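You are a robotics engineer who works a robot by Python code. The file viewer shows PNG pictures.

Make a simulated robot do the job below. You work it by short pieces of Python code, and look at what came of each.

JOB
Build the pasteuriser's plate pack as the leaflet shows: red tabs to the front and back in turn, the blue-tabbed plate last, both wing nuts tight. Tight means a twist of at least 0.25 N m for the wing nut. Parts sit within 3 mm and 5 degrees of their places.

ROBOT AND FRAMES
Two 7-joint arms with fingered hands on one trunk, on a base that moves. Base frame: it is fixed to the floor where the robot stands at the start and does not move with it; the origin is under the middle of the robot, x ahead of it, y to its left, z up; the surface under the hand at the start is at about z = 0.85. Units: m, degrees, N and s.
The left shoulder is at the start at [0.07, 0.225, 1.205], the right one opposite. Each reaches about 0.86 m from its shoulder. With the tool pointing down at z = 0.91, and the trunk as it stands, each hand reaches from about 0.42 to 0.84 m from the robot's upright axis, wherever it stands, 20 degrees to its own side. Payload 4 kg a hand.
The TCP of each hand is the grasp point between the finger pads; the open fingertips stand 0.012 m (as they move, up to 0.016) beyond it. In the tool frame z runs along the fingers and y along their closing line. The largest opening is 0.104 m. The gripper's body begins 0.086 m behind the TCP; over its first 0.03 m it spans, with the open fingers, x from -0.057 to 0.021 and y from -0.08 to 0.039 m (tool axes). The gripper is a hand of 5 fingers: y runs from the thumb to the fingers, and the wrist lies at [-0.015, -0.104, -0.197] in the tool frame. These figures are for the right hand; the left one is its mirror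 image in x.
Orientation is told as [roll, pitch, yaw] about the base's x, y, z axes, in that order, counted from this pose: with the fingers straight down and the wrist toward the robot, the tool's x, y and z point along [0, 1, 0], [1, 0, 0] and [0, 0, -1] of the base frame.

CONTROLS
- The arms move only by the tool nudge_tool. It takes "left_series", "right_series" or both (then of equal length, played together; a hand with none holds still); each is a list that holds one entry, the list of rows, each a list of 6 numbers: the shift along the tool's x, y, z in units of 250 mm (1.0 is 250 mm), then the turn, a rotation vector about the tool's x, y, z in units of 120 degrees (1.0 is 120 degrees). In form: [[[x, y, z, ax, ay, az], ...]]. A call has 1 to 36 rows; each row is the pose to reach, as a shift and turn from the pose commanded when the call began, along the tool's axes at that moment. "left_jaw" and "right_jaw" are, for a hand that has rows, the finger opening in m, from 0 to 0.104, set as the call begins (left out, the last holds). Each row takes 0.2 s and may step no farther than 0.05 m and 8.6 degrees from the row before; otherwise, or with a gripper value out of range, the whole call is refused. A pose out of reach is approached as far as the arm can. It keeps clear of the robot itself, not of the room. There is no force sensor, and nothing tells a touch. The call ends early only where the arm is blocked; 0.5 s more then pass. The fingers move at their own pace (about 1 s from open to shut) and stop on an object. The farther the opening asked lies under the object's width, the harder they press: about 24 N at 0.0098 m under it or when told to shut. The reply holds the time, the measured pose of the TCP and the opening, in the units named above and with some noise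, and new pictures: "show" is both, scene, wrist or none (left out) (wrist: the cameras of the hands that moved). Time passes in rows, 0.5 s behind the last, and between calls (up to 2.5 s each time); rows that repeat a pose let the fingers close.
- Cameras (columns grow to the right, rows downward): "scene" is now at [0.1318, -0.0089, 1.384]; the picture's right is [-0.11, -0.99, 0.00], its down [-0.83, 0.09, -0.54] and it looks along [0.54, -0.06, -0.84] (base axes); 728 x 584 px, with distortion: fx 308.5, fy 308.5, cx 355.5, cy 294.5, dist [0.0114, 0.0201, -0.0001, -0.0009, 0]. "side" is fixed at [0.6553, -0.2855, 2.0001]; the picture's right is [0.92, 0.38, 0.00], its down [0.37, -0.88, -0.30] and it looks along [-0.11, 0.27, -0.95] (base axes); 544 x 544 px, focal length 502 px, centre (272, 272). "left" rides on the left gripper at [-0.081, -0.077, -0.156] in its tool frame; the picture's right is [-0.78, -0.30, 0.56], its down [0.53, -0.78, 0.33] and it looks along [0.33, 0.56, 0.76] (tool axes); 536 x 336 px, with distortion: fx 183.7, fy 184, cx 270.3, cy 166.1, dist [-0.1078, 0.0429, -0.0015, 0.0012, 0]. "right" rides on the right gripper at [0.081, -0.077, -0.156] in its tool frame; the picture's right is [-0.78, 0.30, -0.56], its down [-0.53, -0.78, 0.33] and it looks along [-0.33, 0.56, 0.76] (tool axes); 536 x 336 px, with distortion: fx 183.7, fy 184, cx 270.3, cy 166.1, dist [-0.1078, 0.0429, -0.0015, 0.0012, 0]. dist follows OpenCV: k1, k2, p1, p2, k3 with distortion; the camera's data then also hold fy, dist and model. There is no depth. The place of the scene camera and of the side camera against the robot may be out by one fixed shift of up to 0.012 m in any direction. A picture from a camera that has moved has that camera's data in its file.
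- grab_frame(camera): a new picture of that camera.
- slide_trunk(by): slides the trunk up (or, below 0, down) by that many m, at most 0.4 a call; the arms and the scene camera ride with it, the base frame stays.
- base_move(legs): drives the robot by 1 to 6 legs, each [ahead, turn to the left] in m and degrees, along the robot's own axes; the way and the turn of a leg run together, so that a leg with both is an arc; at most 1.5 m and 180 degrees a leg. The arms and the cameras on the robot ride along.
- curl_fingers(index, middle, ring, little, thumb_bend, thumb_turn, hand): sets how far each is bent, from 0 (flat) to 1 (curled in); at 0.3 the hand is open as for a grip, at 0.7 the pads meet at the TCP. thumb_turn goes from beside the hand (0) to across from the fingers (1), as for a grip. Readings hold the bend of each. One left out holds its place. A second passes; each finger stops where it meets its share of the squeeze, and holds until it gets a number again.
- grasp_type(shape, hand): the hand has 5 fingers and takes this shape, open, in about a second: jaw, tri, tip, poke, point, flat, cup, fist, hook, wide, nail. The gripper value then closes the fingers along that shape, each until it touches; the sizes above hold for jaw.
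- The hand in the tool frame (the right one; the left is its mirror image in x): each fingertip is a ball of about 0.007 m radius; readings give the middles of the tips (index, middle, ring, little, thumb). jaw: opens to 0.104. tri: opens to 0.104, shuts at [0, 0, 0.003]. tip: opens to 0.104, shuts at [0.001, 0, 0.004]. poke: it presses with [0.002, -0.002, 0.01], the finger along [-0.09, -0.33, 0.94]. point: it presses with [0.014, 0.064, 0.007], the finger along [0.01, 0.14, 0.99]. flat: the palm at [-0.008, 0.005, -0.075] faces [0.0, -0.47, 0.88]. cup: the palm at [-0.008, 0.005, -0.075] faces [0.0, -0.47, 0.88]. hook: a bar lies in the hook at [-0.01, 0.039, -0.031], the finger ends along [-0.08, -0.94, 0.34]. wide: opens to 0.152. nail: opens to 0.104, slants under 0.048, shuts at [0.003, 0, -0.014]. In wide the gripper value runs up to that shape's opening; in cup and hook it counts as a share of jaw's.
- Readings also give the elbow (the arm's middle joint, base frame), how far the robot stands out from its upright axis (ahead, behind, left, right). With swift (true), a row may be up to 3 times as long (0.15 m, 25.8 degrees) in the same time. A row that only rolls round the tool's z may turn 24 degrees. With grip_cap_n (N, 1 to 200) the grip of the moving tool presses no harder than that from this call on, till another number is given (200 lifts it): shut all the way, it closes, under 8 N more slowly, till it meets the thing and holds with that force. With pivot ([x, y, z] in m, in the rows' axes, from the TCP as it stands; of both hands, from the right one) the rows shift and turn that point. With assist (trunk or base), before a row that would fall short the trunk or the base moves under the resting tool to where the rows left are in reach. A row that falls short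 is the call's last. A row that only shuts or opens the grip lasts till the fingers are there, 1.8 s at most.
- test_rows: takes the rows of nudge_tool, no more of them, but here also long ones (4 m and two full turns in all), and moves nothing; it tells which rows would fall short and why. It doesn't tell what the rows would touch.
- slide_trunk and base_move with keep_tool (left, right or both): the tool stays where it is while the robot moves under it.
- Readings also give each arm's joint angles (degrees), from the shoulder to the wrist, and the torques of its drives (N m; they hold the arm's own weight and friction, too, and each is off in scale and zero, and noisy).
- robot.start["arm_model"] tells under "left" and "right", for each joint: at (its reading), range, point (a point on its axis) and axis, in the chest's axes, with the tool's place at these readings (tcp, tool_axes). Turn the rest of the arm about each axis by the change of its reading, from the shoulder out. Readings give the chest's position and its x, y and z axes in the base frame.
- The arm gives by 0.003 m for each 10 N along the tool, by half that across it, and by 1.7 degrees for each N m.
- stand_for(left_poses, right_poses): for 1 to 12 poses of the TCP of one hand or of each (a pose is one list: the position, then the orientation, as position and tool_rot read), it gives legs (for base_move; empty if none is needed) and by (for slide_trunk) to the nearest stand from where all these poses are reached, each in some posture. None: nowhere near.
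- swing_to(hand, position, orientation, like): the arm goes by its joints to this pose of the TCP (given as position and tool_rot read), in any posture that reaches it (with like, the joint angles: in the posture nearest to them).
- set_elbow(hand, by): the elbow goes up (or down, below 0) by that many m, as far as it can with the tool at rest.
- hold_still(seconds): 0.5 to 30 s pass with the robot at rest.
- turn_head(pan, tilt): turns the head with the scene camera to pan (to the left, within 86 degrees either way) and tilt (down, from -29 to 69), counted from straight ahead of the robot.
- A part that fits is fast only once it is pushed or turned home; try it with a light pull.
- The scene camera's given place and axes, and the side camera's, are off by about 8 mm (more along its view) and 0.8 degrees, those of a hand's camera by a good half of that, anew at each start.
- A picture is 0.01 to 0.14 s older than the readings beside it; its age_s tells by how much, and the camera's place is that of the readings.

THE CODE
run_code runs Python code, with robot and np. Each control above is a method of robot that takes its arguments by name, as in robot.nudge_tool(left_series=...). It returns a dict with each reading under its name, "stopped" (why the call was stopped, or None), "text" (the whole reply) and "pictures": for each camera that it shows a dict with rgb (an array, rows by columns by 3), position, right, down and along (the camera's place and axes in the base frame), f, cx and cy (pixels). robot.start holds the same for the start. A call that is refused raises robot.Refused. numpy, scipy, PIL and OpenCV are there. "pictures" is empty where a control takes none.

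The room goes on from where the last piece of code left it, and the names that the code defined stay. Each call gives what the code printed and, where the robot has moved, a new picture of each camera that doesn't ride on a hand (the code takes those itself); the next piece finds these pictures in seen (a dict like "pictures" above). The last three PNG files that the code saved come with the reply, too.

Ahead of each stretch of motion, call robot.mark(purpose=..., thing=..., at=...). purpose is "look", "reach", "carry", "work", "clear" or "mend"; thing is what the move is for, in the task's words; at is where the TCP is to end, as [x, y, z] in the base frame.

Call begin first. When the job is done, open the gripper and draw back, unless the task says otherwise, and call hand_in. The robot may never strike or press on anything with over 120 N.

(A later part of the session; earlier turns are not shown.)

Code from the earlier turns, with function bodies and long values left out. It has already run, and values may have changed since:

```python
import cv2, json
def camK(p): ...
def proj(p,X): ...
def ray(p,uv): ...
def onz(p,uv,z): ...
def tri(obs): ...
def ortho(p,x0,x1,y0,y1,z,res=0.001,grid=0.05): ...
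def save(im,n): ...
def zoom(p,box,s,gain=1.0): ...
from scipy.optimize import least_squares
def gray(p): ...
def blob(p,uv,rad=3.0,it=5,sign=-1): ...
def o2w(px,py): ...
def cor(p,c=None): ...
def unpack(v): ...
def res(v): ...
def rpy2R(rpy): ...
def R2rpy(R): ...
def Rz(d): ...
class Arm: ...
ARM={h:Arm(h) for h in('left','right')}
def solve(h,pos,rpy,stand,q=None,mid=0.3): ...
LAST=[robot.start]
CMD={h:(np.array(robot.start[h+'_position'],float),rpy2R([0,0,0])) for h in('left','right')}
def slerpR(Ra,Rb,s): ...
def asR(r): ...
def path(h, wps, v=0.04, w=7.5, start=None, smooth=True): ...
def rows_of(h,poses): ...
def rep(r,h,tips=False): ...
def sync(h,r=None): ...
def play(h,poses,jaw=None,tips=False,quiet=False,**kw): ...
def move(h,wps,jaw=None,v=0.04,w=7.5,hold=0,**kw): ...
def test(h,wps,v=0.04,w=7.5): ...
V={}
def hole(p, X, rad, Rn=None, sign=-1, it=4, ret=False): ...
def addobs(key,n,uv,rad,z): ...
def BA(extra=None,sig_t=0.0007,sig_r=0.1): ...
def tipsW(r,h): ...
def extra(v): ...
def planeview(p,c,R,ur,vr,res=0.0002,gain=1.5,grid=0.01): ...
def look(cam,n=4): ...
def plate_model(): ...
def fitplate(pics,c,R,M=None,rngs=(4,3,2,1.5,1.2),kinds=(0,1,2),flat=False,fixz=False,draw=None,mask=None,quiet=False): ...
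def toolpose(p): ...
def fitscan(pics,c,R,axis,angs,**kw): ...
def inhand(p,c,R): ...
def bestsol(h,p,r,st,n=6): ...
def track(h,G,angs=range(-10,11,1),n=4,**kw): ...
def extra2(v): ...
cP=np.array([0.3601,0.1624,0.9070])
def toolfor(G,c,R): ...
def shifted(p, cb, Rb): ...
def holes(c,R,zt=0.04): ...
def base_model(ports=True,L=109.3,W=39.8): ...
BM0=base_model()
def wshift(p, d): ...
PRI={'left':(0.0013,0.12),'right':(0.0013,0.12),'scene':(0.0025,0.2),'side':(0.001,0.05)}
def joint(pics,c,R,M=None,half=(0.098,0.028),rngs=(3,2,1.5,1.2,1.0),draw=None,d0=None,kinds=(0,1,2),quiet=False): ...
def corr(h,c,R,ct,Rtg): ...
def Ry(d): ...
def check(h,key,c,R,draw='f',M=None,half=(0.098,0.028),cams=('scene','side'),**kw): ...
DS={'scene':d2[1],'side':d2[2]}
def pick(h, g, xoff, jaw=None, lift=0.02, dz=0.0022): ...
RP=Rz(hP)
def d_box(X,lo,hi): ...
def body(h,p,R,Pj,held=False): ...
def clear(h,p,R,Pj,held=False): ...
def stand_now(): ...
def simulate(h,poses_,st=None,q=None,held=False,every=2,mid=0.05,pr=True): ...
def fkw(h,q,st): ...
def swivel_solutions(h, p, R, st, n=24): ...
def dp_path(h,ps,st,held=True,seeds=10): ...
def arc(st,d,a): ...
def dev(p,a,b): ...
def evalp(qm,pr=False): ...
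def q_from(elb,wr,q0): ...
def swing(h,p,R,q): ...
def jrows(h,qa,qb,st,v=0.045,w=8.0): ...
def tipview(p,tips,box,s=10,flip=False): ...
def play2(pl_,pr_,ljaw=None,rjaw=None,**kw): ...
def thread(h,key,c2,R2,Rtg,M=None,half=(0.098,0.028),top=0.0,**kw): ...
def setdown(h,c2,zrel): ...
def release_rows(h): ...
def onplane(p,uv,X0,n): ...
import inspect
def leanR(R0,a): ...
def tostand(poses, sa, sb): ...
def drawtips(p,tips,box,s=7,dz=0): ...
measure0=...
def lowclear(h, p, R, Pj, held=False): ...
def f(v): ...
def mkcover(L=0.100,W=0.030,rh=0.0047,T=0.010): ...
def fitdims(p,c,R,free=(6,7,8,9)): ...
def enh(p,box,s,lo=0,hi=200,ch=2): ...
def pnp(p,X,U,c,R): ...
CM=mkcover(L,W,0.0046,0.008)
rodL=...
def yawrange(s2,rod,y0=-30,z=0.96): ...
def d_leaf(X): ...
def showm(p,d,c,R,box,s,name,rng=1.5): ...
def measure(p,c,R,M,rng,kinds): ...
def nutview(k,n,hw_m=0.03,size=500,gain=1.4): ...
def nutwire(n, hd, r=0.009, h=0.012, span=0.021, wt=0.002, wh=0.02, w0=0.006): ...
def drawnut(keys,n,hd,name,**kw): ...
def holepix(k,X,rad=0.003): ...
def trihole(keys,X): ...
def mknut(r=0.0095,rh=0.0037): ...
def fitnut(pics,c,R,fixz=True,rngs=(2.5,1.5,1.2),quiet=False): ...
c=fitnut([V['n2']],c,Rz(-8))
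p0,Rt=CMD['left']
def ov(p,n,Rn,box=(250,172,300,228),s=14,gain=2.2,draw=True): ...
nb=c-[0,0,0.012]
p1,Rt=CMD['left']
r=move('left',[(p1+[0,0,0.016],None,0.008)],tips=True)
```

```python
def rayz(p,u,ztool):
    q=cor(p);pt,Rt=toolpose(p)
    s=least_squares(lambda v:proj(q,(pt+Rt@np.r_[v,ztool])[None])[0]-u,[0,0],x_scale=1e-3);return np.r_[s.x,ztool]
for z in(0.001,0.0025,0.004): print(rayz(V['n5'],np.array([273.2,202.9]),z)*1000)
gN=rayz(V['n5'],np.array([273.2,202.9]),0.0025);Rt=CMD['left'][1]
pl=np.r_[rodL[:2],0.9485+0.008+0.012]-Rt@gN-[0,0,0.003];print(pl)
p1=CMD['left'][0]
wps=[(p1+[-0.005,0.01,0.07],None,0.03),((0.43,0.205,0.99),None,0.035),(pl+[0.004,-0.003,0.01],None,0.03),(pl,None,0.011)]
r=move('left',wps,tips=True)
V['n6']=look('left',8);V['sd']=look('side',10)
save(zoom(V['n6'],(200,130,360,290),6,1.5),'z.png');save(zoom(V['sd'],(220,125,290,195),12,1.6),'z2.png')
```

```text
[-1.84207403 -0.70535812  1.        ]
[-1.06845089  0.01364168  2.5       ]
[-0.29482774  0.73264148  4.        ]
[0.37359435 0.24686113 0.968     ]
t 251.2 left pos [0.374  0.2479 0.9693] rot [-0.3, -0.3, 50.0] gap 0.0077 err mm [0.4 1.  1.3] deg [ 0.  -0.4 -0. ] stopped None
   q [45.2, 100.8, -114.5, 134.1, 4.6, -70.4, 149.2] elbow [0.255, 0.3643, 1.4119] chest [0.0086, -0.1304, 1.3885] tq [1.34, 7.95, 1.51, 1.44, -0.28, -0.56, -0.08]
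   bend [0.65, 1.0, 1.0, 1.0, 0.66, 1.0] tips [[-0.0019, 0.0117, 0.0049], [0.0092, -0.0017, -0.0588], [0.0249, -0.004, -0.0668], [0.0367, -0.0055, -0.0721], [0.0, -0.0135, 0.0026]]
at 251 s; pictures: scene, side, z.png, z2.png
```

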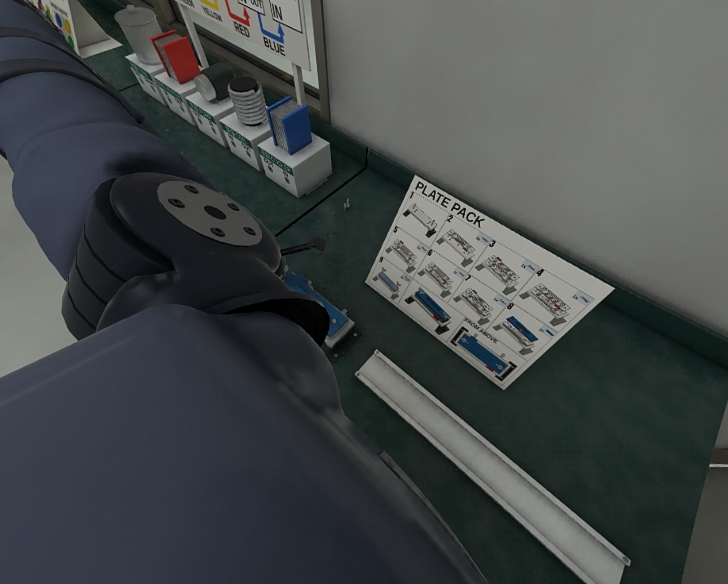

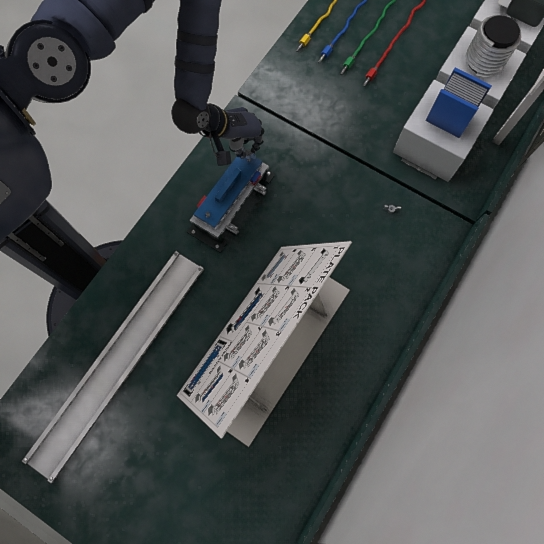

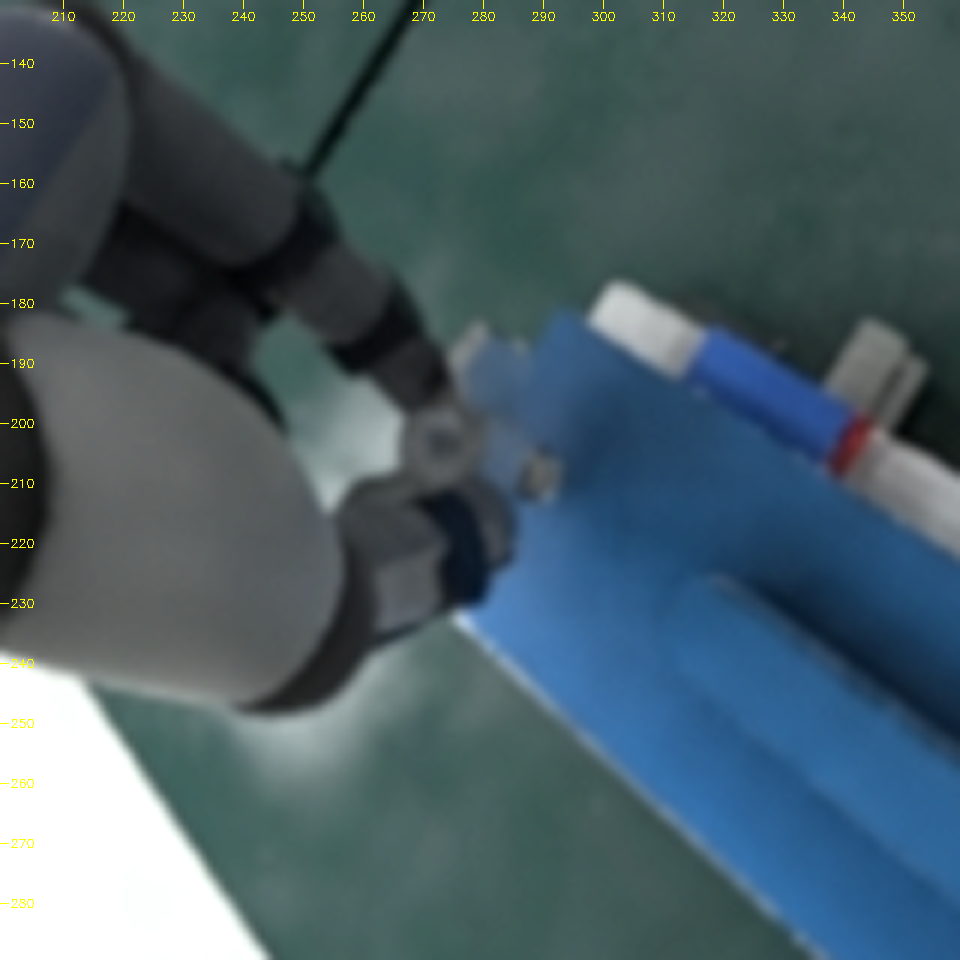

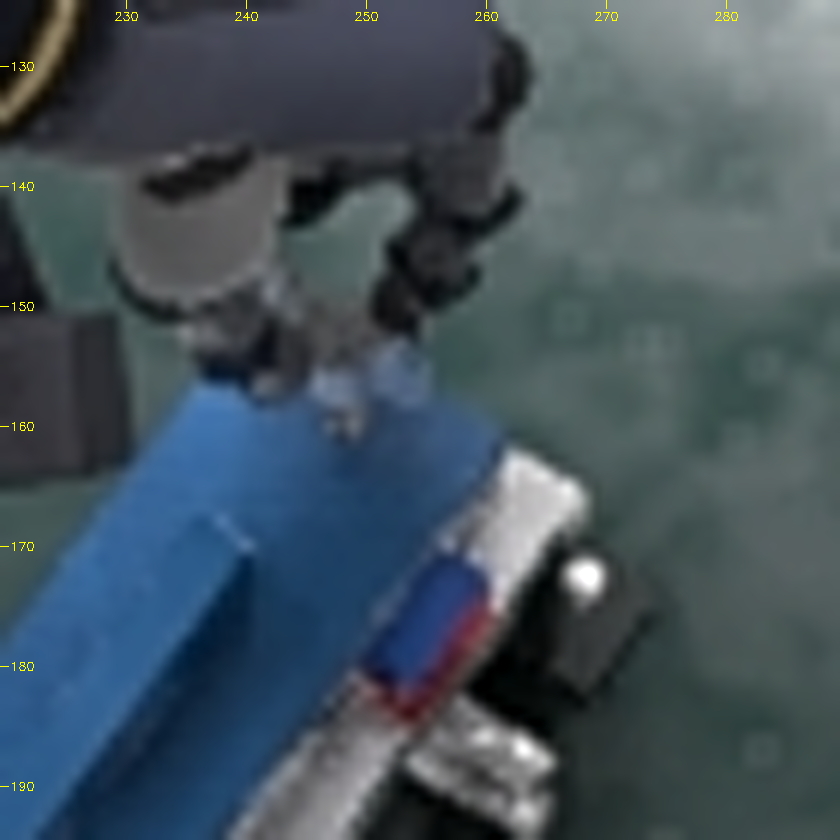

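```python
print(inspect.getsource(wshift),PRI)
def fixm(q,rng):
    g_=q['rgb'].astype(int)
    def green(u):
        px=g_[int(np.clip(round(u[1]),0,g_.shape[0]-1)),int(np.clip(round(u[0]),0,g_.shape[1]-1))];return (px[1]-px[0]>=3 and px[2]-px[0]<22) or px.sum()<130
    def grey(u):
        px=g_[int(np.clip(round(u[1]),0,g_.shape[0]-1)),int(np.clip(round(u[0]),0,g_.shape[1]-1))];return abs(px[2]-px[0])<18 and px.sum()>240
    return [m for m in measure0(q,cP,RP,BM0,rng,(1,)) if green(m[1]+3*m[2]) and grey(m[1]-1.5*m[2])]
def topm(q,c,R,rng):
    X=c+CM[0]@R.T;vis=((cor(q)['position']-X)*(CM[1]@R.T)).sum(1)>0
    return [m for m in measure(q,c,R,CM,rng,(1,)) if CM[0][m[0],2]==0 and not vis[m[0]]]
def regcam(pics,cC_,RC_,free=False,rngs=(3,2,1.5,1.2),d0=None,quiet=False):
    ds=np.zeros((len(pics),6)) if d0 is None else np.array(d0);c=np.array(cC_);R=np.array(RC_)
    for rng in rngs:
        D=[]
        for p,d in zip(pics,ds):
            q=wshift(p,d);mb=fixm(q,rng);mp=topm(q,c,R,rng);A=lambda ms,k:np.array([m[k] for m in ms]).reshape(-1,2)
            D.append((p,cP+BM0[0][[m[0] for m in mb]]@RP.T,A(mb,1),A(mb,2),CM[0][[m[0] for m in mp]],A(mp,1),A(mp,2)))
        fs=max(0.2,rng/6);rob=lambda r:np.sign(r)*np.sqrt(np.log1p((r/fs)**2))*fs/0.45
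        def f(v,raw=False):
            R2=Rz(np.degrees(v[3]))@R;r=[v[:4]*(1 if free else 1e6)];rr=[]
            for k,(p,Xb,ub,nb_,Xp,up,n_) in enumerate(D):
                d=v[4+6*k:10+6*k];q=cor(wshift(p,d))
                eb=((proj(q,Xb)-ub)*nb_).sum(1) if len(Xb) else np.zeros(0);ep=((proj(q,c+v[:3]+Xp@R2.T)-up)*n_).sum(1) if len(Xp) else np.zeros(0)
                s_t,s_r=PRI[p['name']];r+=[rob(eb),rob(ep),d[:3]/s_t,d[3:]/np.radians(s_r)];rr.append((len(eb),round(float(np.median(abs(eb))),2) if len(eb) else 0,len(ep),round(float(np.median(abs(ep))),2) if len(ep) else 0))
            return rr if raw else np.concatenate(r)
        s=least_squares(f,np.r_[np.zeros(4),ds.ravel()],x_scale=np.r_[[1e-3]*3,5e-3,np.tile([1e-3]*3+[5e-3]*3,len(pics))],max_nfev=25)
        info=f(s.x,True);c=c+s.x[:3];R=Rz(np.degrees(s.x[3]))@R;ds=s.x[4:].reshape(-1,6)
    if not quiet:
        for p,d,i in zip(pics,ds,info): print('  ',p['name'],i,(d[:3]*1000).round(1),np.degrees(d[3:]).round(2))
        if free: print('cover',c.round(4),np.degrees(np.arctan2(R[1,0],R[0,0])).round(2))
    return ds,c,R
ds,cCov,RCov=regcam([V['g10'],V['g11'],V['n6'],V['sd']],np.array([0.3604,0.1627,0.936]),Rz(80.2),free=True)
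def showrod(p,d,rod,nb=None,hd=None,box=None,s=14,gain=1.8,hw=28):
    q=cor(wshift(p,d));u0=proj(q,np.r_[rod[:2],0.95][None])[0].astype(int);box=box or (u0[0]-hw,u0[1]-hw,u0[0]+hw,u0[1]+hw)
    im=zoom(p,box,s,gain);t=np.linspace(0,2*np.pi,20,endpoint=False);cir=np.c_[np.cos(t),np.sin(t),0*t]
    items=[(np.r_[rod[:2],0.9485]+0.004*cir,(255,0,0)),(np.r_[rod[:2],cCov[2]]+0.004*cir,(255,128,0))]
    if nb is not None: items+=list(zip(nutwire(np.array(nb),hd,r=0.0095,span=0.02),((0,255,0),(255,255,0),(255,0,255))))
    for X,col in items:
        for a in proj(q,X): cv2.circle(im,tuple(((a-box[:2]+.5)*s).astype(int).tolist()),2,col,-1)
    return im
pt,Rt=toolpose(wshift(V['n6'],ds[2]));ntop=pt+Rt@gN;print('tool',pt,'nut top',ntop,'offset',(ntop-rodL)[:2]*1000)
save(np.hstack([showrod(V['n6'],ds[2],rodL,ntop-[0,0,0.012],-16),showrod(V['sd'],ds[3],rodL,ntop-[0,0,0.012],-16,s=28,hw=14)]),'z.png')
```

```text
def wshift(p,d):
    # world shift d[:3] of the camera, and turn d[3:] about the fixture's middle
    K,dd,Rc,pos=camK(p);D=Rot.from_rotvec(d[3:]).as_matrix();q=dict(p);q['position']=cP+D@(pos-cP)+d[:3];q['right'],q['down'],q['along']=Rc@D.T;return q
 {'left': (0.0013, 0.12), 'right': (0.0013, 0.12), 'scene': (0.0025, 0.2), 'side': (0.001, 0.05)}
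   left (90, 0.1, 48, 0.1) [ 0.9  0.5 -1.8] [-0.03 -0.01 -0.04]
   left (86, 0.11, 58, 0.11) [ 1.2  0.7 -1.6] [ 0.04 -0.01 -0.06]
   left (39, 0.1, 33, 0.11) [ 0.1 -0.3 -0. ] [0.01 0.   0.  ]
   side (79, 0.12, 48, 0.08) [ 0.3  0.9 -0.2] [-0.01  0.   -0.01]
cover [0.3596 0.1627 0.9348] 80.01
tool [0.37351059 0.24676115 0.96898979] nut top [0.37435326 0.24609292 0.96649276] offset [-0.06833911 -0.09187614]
at 251 s; pictures: z.png
```

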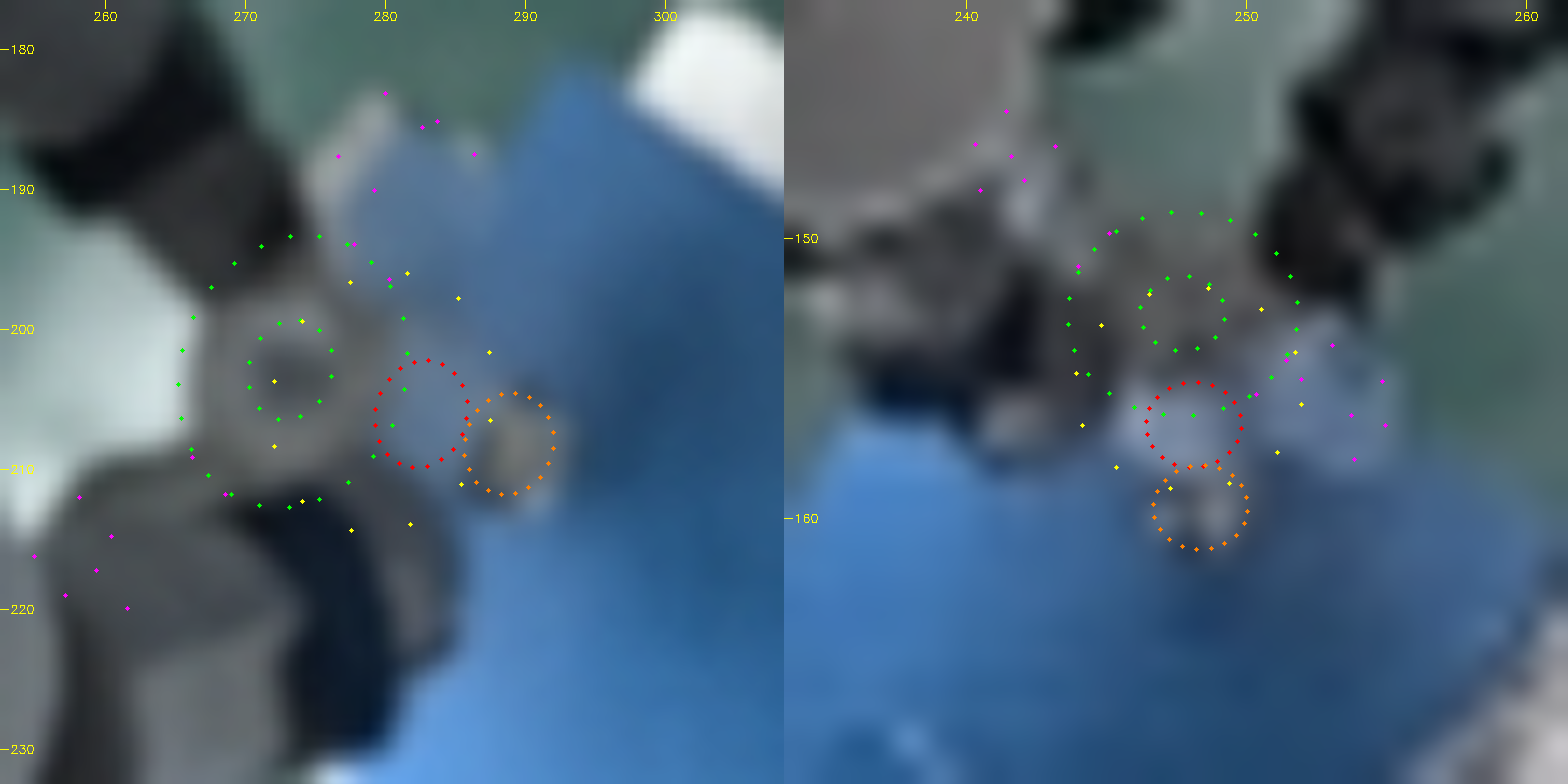

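```python
p0,Rt=CMD['left'];r=move('left',[(p0-[0,0,0.0085],None)],v=0.003,tips=True)
def nutlook(key,rod,hd=None,show=True):
    V[key]=look('left',8);V[key+'s']=look('side',8)
    ds,_,_=regcam([V[key],V[key+'s']],cCov,RCov,d0=[np.zeros(6),DS['side']]);DS['side']=ds[1];DS[key]=ds[0]
    pt,Rt=toolpose(wshift(V[key],ds[0]));nt=pt+Rt@gN;print('tool',pt.round(4),'nut top if still in grip',nt.round(4),'offset',((nt-rod)[:2]*1000).round(1))
    hd=R2rpy(Rt)[2]-64 if hd is None else hd
    if show: save(np.hstack([showrod(V[key],ds[0],rod,nt-[0,0,0.012],hd),showrod(V[key+'s'],ds[1],rod,nt-[0,0,0.012],hd,s=28,hw=14)]),key+'.png')
    return pt,Rt
nutlook('n7',rodL)
```

```text
t 252.0 left pos [0.3734 0.2462 0.9624] rot [-0.2, -0.3, 49.9] gap 0.0091 err mm [-0.2 -0.7  2.9] deg [ 0.1 -0.3 -0.1] stopped None
   q [44.8, 99.1, -115.1, 132.8, 4.0, -70.5, 150.5] elbow [0.2654, 0.3645, 1.4059] chest [0.0085, -0.1305, 1.3885] tq [1.67, 7.56, 1.28, 1.48, -0.4, -0.53, -0.01]
   bend [0.65, 1.0, 1.0, 1.0, 0.65, 1.0] tips [[-0.0019, 0.0117, 0.0049], [0.0092, -0.0017, -0.0588], [0.0249, -0.004, -0.0668], [0.0367, -0.0055, -0.0721], [-0.0022, -0.0129, 0.0022]]
   left (38, 0.09, 28, 0.1) [ 0.4 -0.3 -0.4] [ 0.02 -0.   -0.02]
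   side (81, 0.12, 44, 0.11) [ 0.2  0.9 -0.2] [-0.01  0.   -0.  ]
tool [0.3734 0.2464 0.9603] nut top if still in grip [0.3743 0.2458 0.9578] offset [-0.2 -0.4]
at 252 s; pictures: scene, side, n7.png
```

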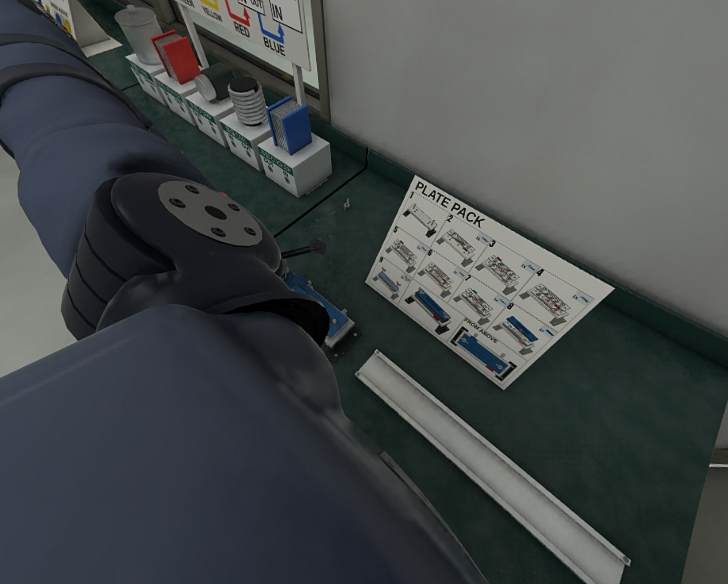

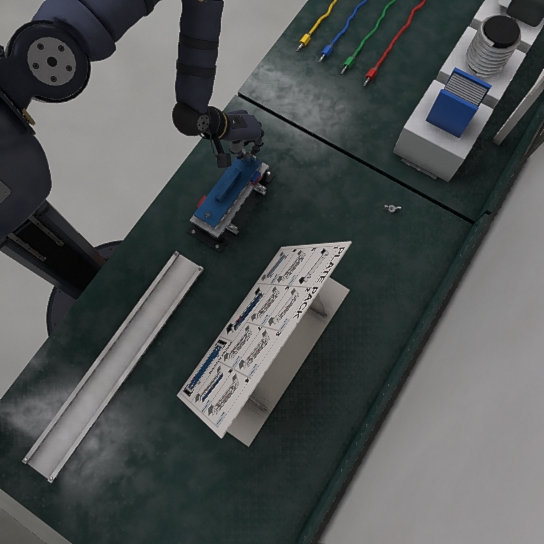

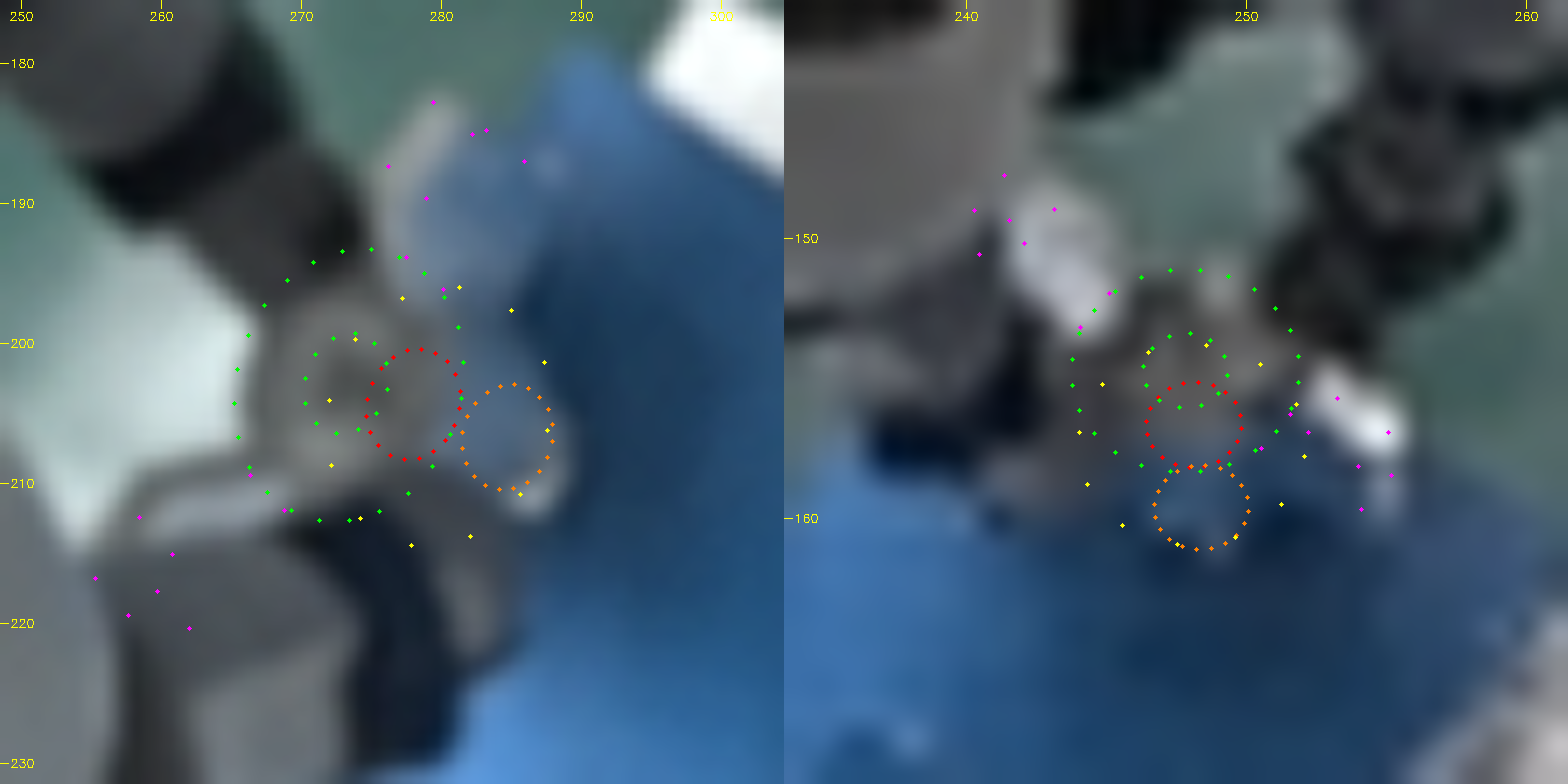

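```python
robot.mark(purpose='work',thing='first wing nut',at=[float(rodL[0]),float(rodL[1]),0.95])
def turnrows(h,axis_xy,da,dz=0.0,step=8.0,start=None):
    p0,Ra=start or CMD[h];n=int(np.ceil(abs(da)/step-1e-6));A=np.r_[axis_xy[:2],p0[2]]
    return [(A+Rz(da*i/n)@(p0-A)+[0,0,dz*i/n],Rz(da*i/n)@Ra) for i in range(1,n+1)]
p0,Rt=CMD['left'];ax=(p0+Rt@gN)[:2]+[0.0002,0.0003]
ps=[(p0-[0,0,0.0015],Rt)];ps+=turnrows('left',ax,-90,-0.0015,start=ps[0])
r=play('left',ps,tips=True)
nutlook('n8',rodL)
```

```text
t 255.6 left pos [0.3751 0.2482 0.9596] rot [0.7, -0.3, -40.1] gap 0.0078 err mm [0.1 0.7 3.1] deg [ 0.3 -0.7 -0.1] stopped None
   q [18.9, 107.0, -100.4, 112.6, -102.4, -27.0, 171.9] elbow [0.2636, 0.3577, 1.4623] chest [0.0075, -0.1288, 1.391] tq [0.89, 12.68, -0.3, -0.86, 0.1, -0.32, -0.12]
   bend [0.64, 1.0, 1.0, 1.0, 0.66, 1.0] tips [[-0.0005, 0.0123, 0.0058], [0.0092, -0.0017, -0.0588], [0.0249, -0.004, -0.0668], [0.0367, -0.0055, -0.0721], [-0.0004, -0.0127, 0.0029]]
   left (68, 0.09, 53, 0.12) [ 1.5 -1.1 -3.3] [-0.01 -0.   -0.01]
   side (79, 0.11, 51, 0.1) [ 0.2  0.9 -0.1] [-0.01  0.   -0.01]
tool [0.3755 0.2477 0.9562] nut top if still in grip [0.3749 0.2469 0.9537] offset [0.5 0.7]
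at 256 s; pictures: scene, side, n8.png
```

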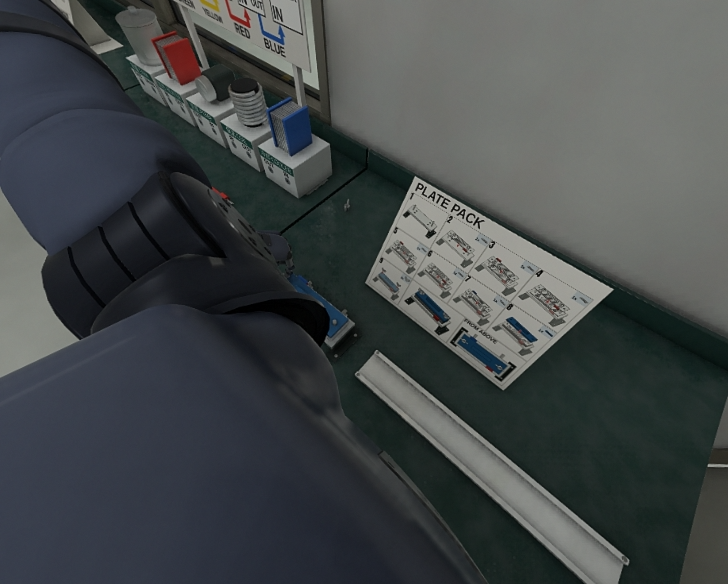

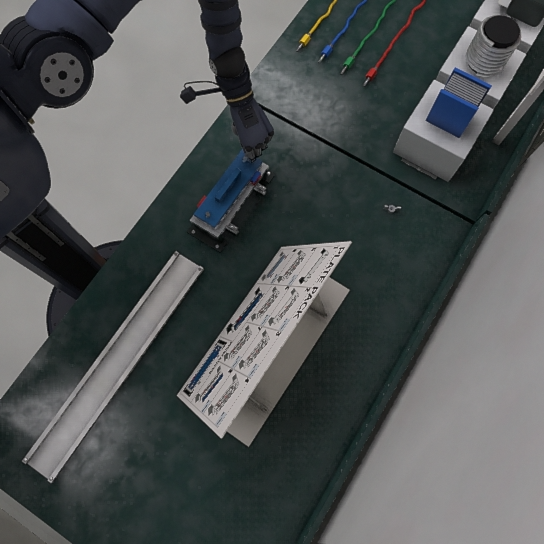

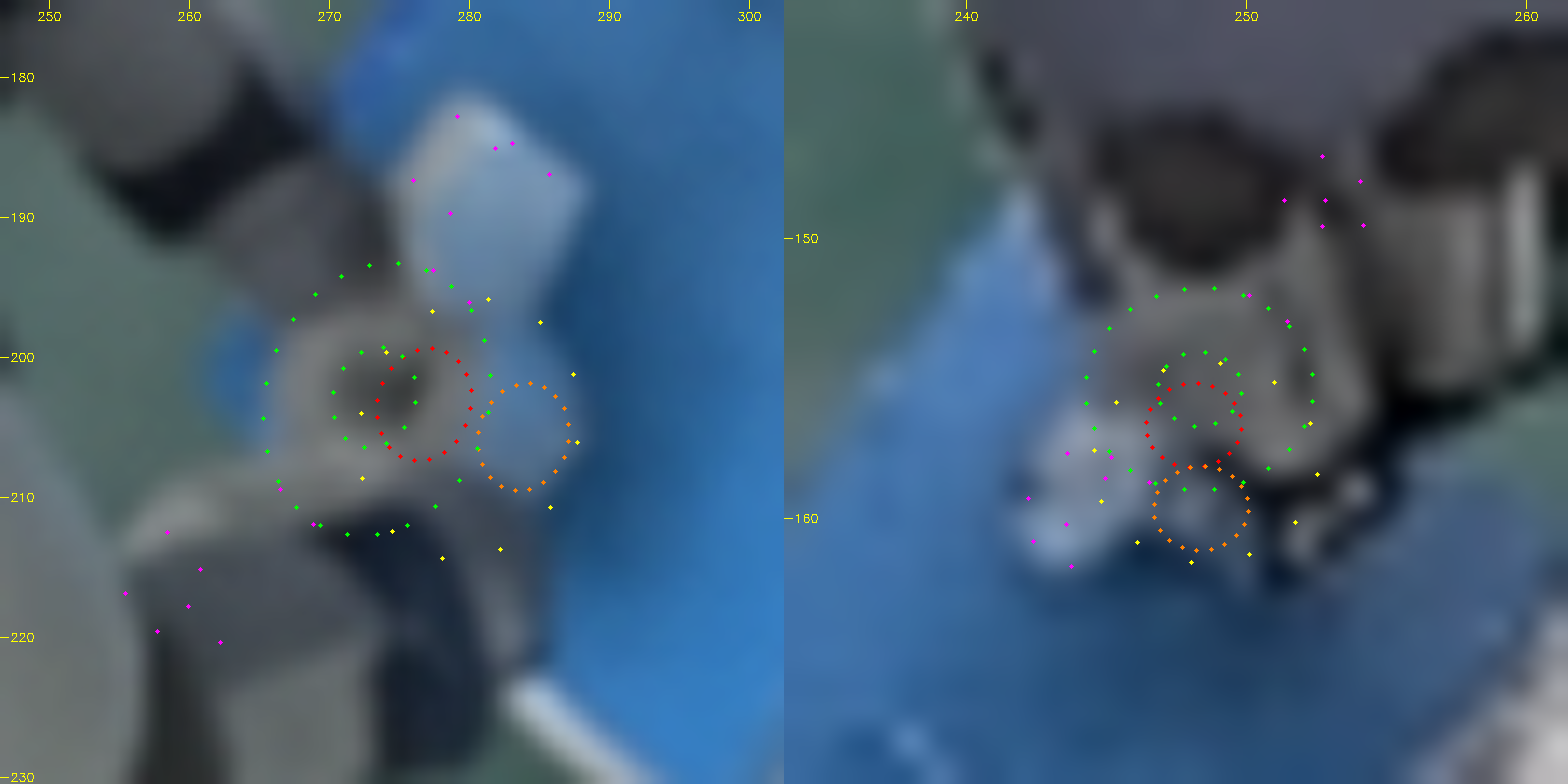

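```python
p0,Rt=CMD['left'];ax=(p0+Rt@gN)[:2]-[0.0003,0.0005]
for da in(-90,-130,-160):
    ps=turnrows('left',ax,da,-0.003);t=robot.test_rows(left_series=[rows_of('left',ps)]);print(da,t['text'].split('\n')[0][:300])
st=stand_now();q=np.radians(LAST[0]['left_joint angles'])
for p,R in turnrows('left',ax,-160,0,step=10):
    q,e,Pj,m=solve('left',p,R,st,q,mid=0.02);print(int(R2rpy(R)[2]),'%.3f'%e,np.degrees(q).round(),Pj[3].round(2),clear('left',p,R,Pj)['leaf'])
```

```text
-90 every row is in reach
-130 left hand would fall short: row 14, 15, 16, 17 (row 14: joint 1, 5 at its end (1 is at the shoulder); short by 0.001 m and 3.0 degrees; another posture of the arm reaches the last pose; with assist the robot looks for a place from which the rows are in reach)
-160 left hand would fall short: row 14, 15, 16, 17, 18, 19, 20 (row 14: joint 1, 5 at its end (1 is at the shoulder); short by 0.001 m and 8.0 degrees; another posture of the arm reaches the last pose; with assist the robot looks for a place from which the rows are in reach)
-49 0.011 [ -26.  108.  -65.  109. -105.  -39.  172.] [0.33 0.33 1.46] (185, 'hand1')
-59 0.006 [ -51.  114.  -49.  106. -106.  -48.  172.] [0.38 0.29 1.46] (187, 'hand1')
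-69 0.003 [ -59.  118.  -44.  103. -111.  -52.  172.] [0.4  0.27 1.45] (190, 'hand1')
-79 0.001 [ -61.  119.  -42.  101. -118.  -52.  172.] [0.4  0.27 1.45] (195, 'hand1')
-89 0.000 [ -62.  121.  -40.   99. -126.  -52.  172.] [0.41 0.26 1.45] (196, 'hand10')
-99 0.000 [ -66.  123.  -38.   97. -131.  -53.  170.] [0.42 0.25 1.45] (196, 'hand10')
-109 0.000 [ -66.  124.  -35.   96. -140.  -52.  169.] [0.43 0.24 1.45] (197, 'hand10')
-119 0.001 [ -66.  125.  -33.   95. -148.  -51.  169.] [0.43 0.23 1.45] (199, 'hand10')
-129 0.003 [ -66.  127.  -31.   95. -156.  -49.  169.] [0.43 0.23 1.45] (203, 'hand10')
-139 0.006 [ -66.  128.  -29.   96. -164.  -48.  168.] [0.44 0.22 1.45] (208, 'hand10')
-149 0.032 [ -66.  133.  -29.   96. -164.  -47.  163.] [0.45 0.2  1.46] (212, 'hand2')
-159 0.053 [ -66.  138.  -29.   98. -164.  -45.  157.] [0.46 0.17 1.47] (207, 'hand2')
-169 0.069 [ -66.  143.  -30.  100. -164.  -42.  151.] [0.46 0.15 1.48] (198, 'hand16')
-179 0.081 [ -66.  147.  -30.  102. -164.  -38.  145.] [0.47 0.12 1.49] (186, 'hand16')
170 0.088 [ -66.  147.  -30.  104. -164.  -34.  140.] [0.47 0.12 1.49] (179, 'hand16')
160 0.099 [ -66.  147.  -30.  107. -164.  -30.  134.] [0.47 0.12 1.49] (175, 'hand16')
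at 256 s; pictures: scene, side
```

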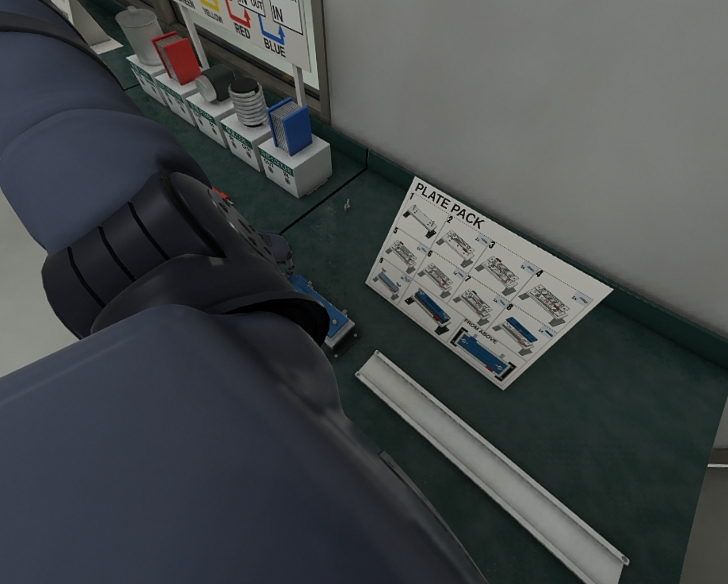

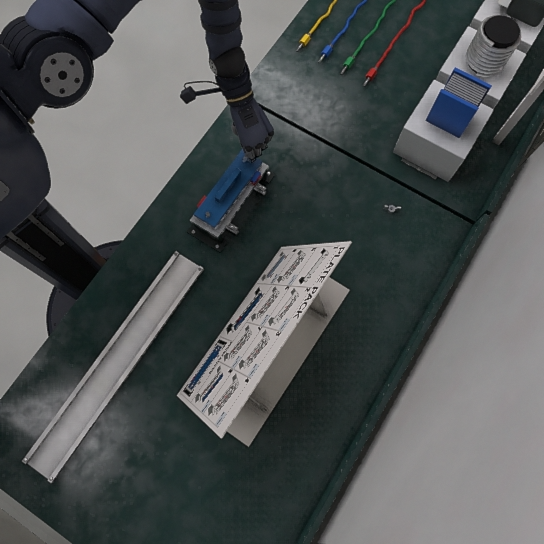

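```python
def selfmotion(h,p,R,st,q,sign,n=80,step=0.06):
    a=ARM[h];Rc=Rz(st[2]);c=np.array([st[0],st[1],st[3]]);pl_=Rc.T@(np.array(p)-c);Rl_=Rc.T@R;out=[];prev=None
    q,e,P=a.ik(pl_,Rl_,q)
    for i in range(n):
        t,Rt_,P,A=a.fk(q);J=np.vstack([np.cross(A,t-P).T,A.T]);nv=np.linalg.svd(J)[2][-1]
        if prev is None:
            dz=a.fk(q+0.01*nv)[2][3][2]-P[3][2];nv=nv*np.sign(dz)*sign
        elif nv@prev<0: nv=-nv
        prev=nv;q2=q+step*nv
        if ((q2<a.lim[:,0]-0.02)|(q2>a.lim[:,1]+0.02)).any(): break
        q,e,P=a.ik(pl_,Rl_,q2);out.append((q,P[3]@Rc.T+c))
    return out
q=np.radians(LAST[0]['left_joint angles']);p0,Rt=CMD['left']
sm=selfmotion('left',p0,Rt,st,q,-1,n=110)
for q_,E in sm[::8]:
    qq=q_;ok=[]
    for sg in(-1,1):
        qq=q_;y=0
        for p,R in turnrows('left',ax,sg*200,0,step=8):
            qq,e,Pj,m=solve('left',p,R,st,qq,mid=0.0)
            if e>0.001 or m.min()<2: break
            y=R2rpy(R)[2]
        ok.append(int(y))
    print(np.degrees(q_).round(),E.round(2),ok)
```

```text
[  13.  106.  -95.  112. -102.  -28.  172.] [0.27 0.35 1.46] [0, 80]
[  11.  106.  -94.  112. -101.  -29.  172.] [0.27 0.35 1.46] [0, 80]
[  11.  106.  -94.  112. -101.  -29.  172.] [0.27 0.35 1.46] [0, 80]
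[  11.  106.  -94.  112. -101.  -29.  172.] [0.27 0.35 1.46] [0, 80]
[  11.  106.  -94.  112. -101.  -29.  172.] [0.27 0.35 1.46] [0, 80]
[  11.  106.  -94.  112. -101.  -29.  172.] [0.27 0.35 1.46] [0, 80]
[  11.  106.  -94.  112. -101.  -29.  172.] [0.27 0.35 1.46] [0, 80]
[  11.  106.  -94.  112. -101.  -29.  172.] [0.27 0.35 1.46] [0, 80]
[  11.  106.  -94.  112. -101.  -29.  172.] [0.27 0.35 1.46] [0, 80]
[  11.  106.  -94.  112. -101.  -29.  172.] [0.27 0.35 1.46] [0, 80]
[  11.  106.  -94.  112. -101.  -29.  172.] [0.27 0.35 1.46] [0, 80]
[  11.  106.  -94.  112. -101.  -29.  172.] [0.27 0.35 1.46] [0, 80]
[  11.  106.  -94.  112. -101.  -29.  172.] [0.27 0.35 1.46] [0, 80]
[  11.  106.  -94.  112. -101.  -29.  172.] [0.27 0.35 1.46] [0, 80]
at 256 s; pictures: none, as the robot has not moved
```

```python
p0,Rt=CMD['left'];r=move('left',[(p0+[-0.0003,-0.0005,-0.003],None)],v=0.0016,tips=True)
nutlook('n9',rodL)
```

```text
t 256.5 left pos [0.3754 0.2466 0.956 ] rot [0.7, -0.2, -40.0] gap 0.0078 err mm [ 0.7 -0.4  2.5] deg [ 0.4 -0.6  0. ] stopped None
   q [19.0, 106.5, -100.7, 112.3, -101.8, -27.1, 171.2] elbow [0.2642, 0.3556, 1.46] chest [0.0079, -0.1299, 1.3902] tq [0.73, 12.29, -0.18, -0.18, -0.11, -0.43, 0.0]
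   bend [0.64, 1.0, 1.0, 1.0, 0.66, 1.0] tips [[-0.0005, 0.0123, 0.0058], [0.0092, -0.0017, -0.0588], [0.0249, -0.004, -0.0668], [0.0367, -0.0055, -0.0721], [0.001, -0.014, 0.0035]]
   left (70, 0.09, 53, 0.11) [ 0.1  0.9 -3.1] [-0.    0.01 -0.04]
   side (79, 0.11, 51, 0.09) [ 0.3  1.  -0.1] [-0.    0.   -0.01]
tool [0.3756 0.247  0.9535] nut top if still in grip [0.375  0.2462 0.951 ] offset [0.6 0. ]
at 256 s; pictures: scene, side, n9.png
```

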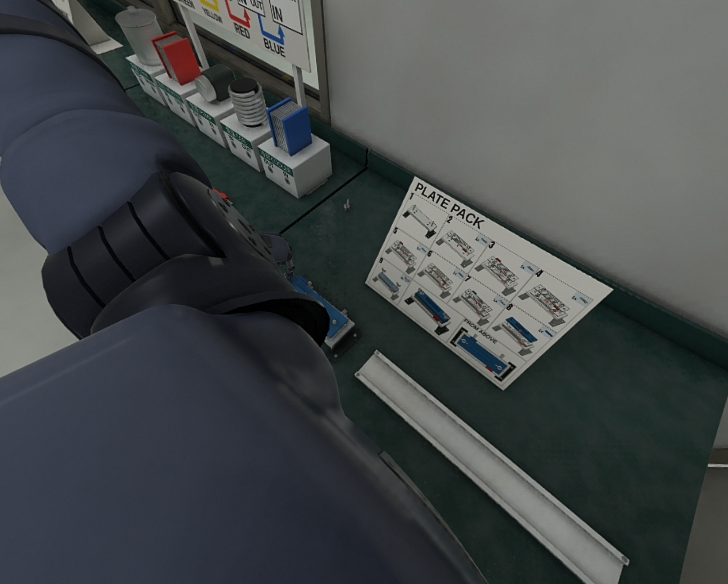

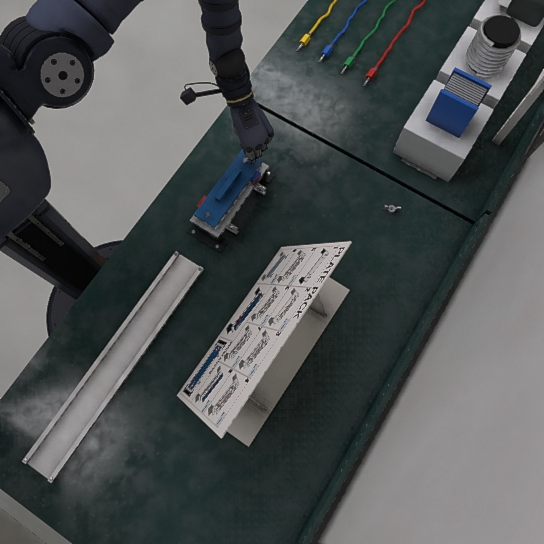

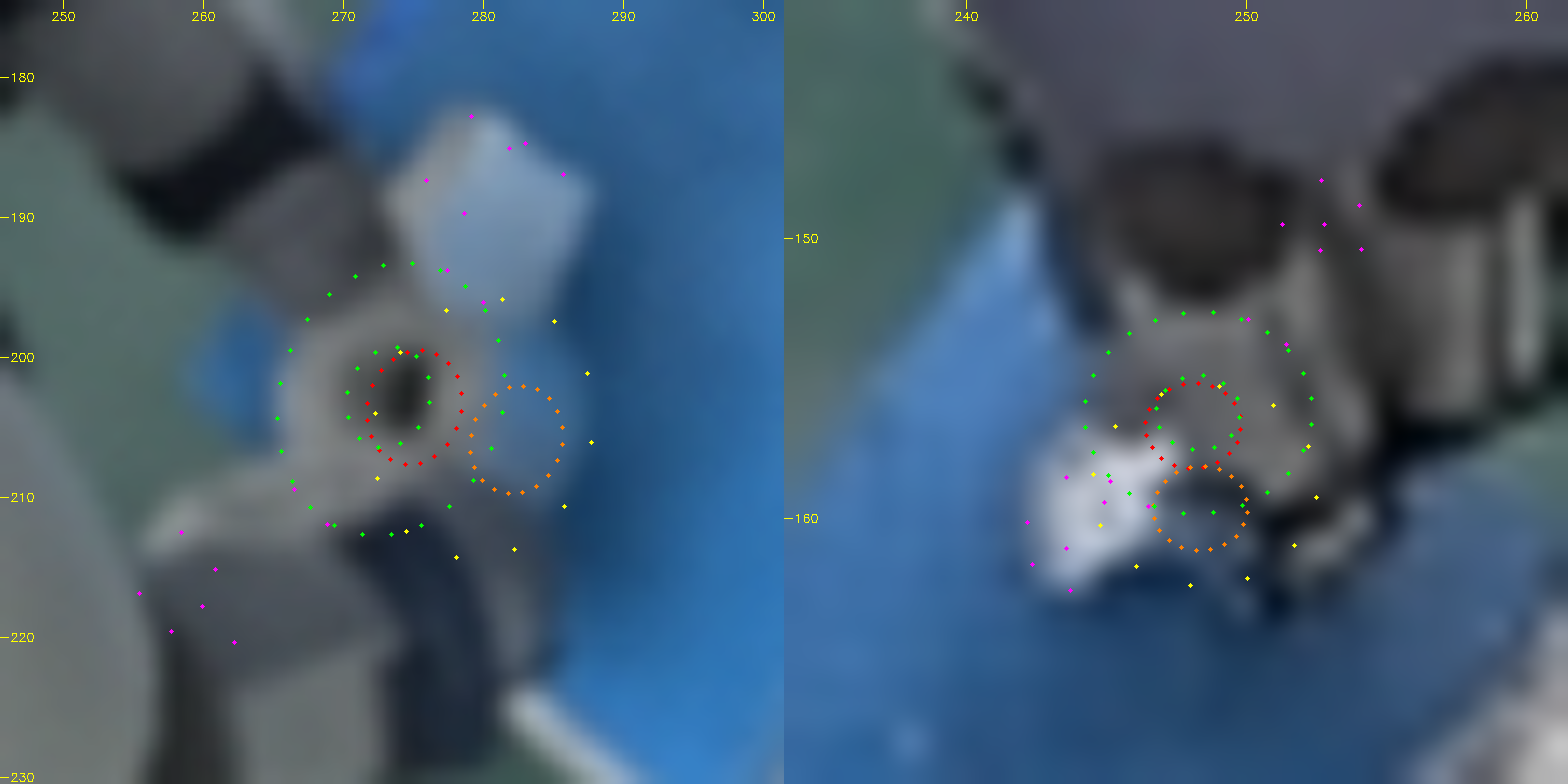

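```python
p0,Rt=CMD['left'];r=move('left',[(p0+[-0.0004,0,-0.003],None)],v=0.0016,tips=True)
nutlook('n10',rodL)
```

```text
t 257.0 left pos [0.3749 0.2471 0.9562] rot [0.7, -0.3, -40.0] gap 0.0078 err mm [0.6 0.1 5.7] deg [ 0.3 -0.7  0. ] stopped None
   q [19.0, 106.3, -100.8, 112.1, -101.7, -27.4, 171.0] elbow [0.2631, 0.3553, 1.4598] chest [0.0075, -0.1303, 1.3903] tq [-0.39, 11.59, -1.05, -0.07, -0.21, 0.2, 0.01]
   bend [0.64, 1.0, 1.0, 1.0, 0.66, 1.0] tips [[-0.0005, 0.0123, 0.0058], [0.0092, -0.0017, -0.0588], [0.0249, -0.004, -0.0668], [0.0367, -0.0055, -0.0721], [0.001, -0.014, 0.0035]]
   left (68, 0.1, 54, 0.1) [ 0.6 -1.3 -2.8] [ 0.01  0.01 -0.06]
   side (79, 0.12, 51, 0.08) [ 0.3  0.9 -0.2] [-0.01  0.   -0.01]
tool [0.3756 0.247  0.9524] nut top if still in grip [0.375  0.2462 0.9499] offset [0.6 0. ]
at 257 s; pictures: scene, side, n10.png
```

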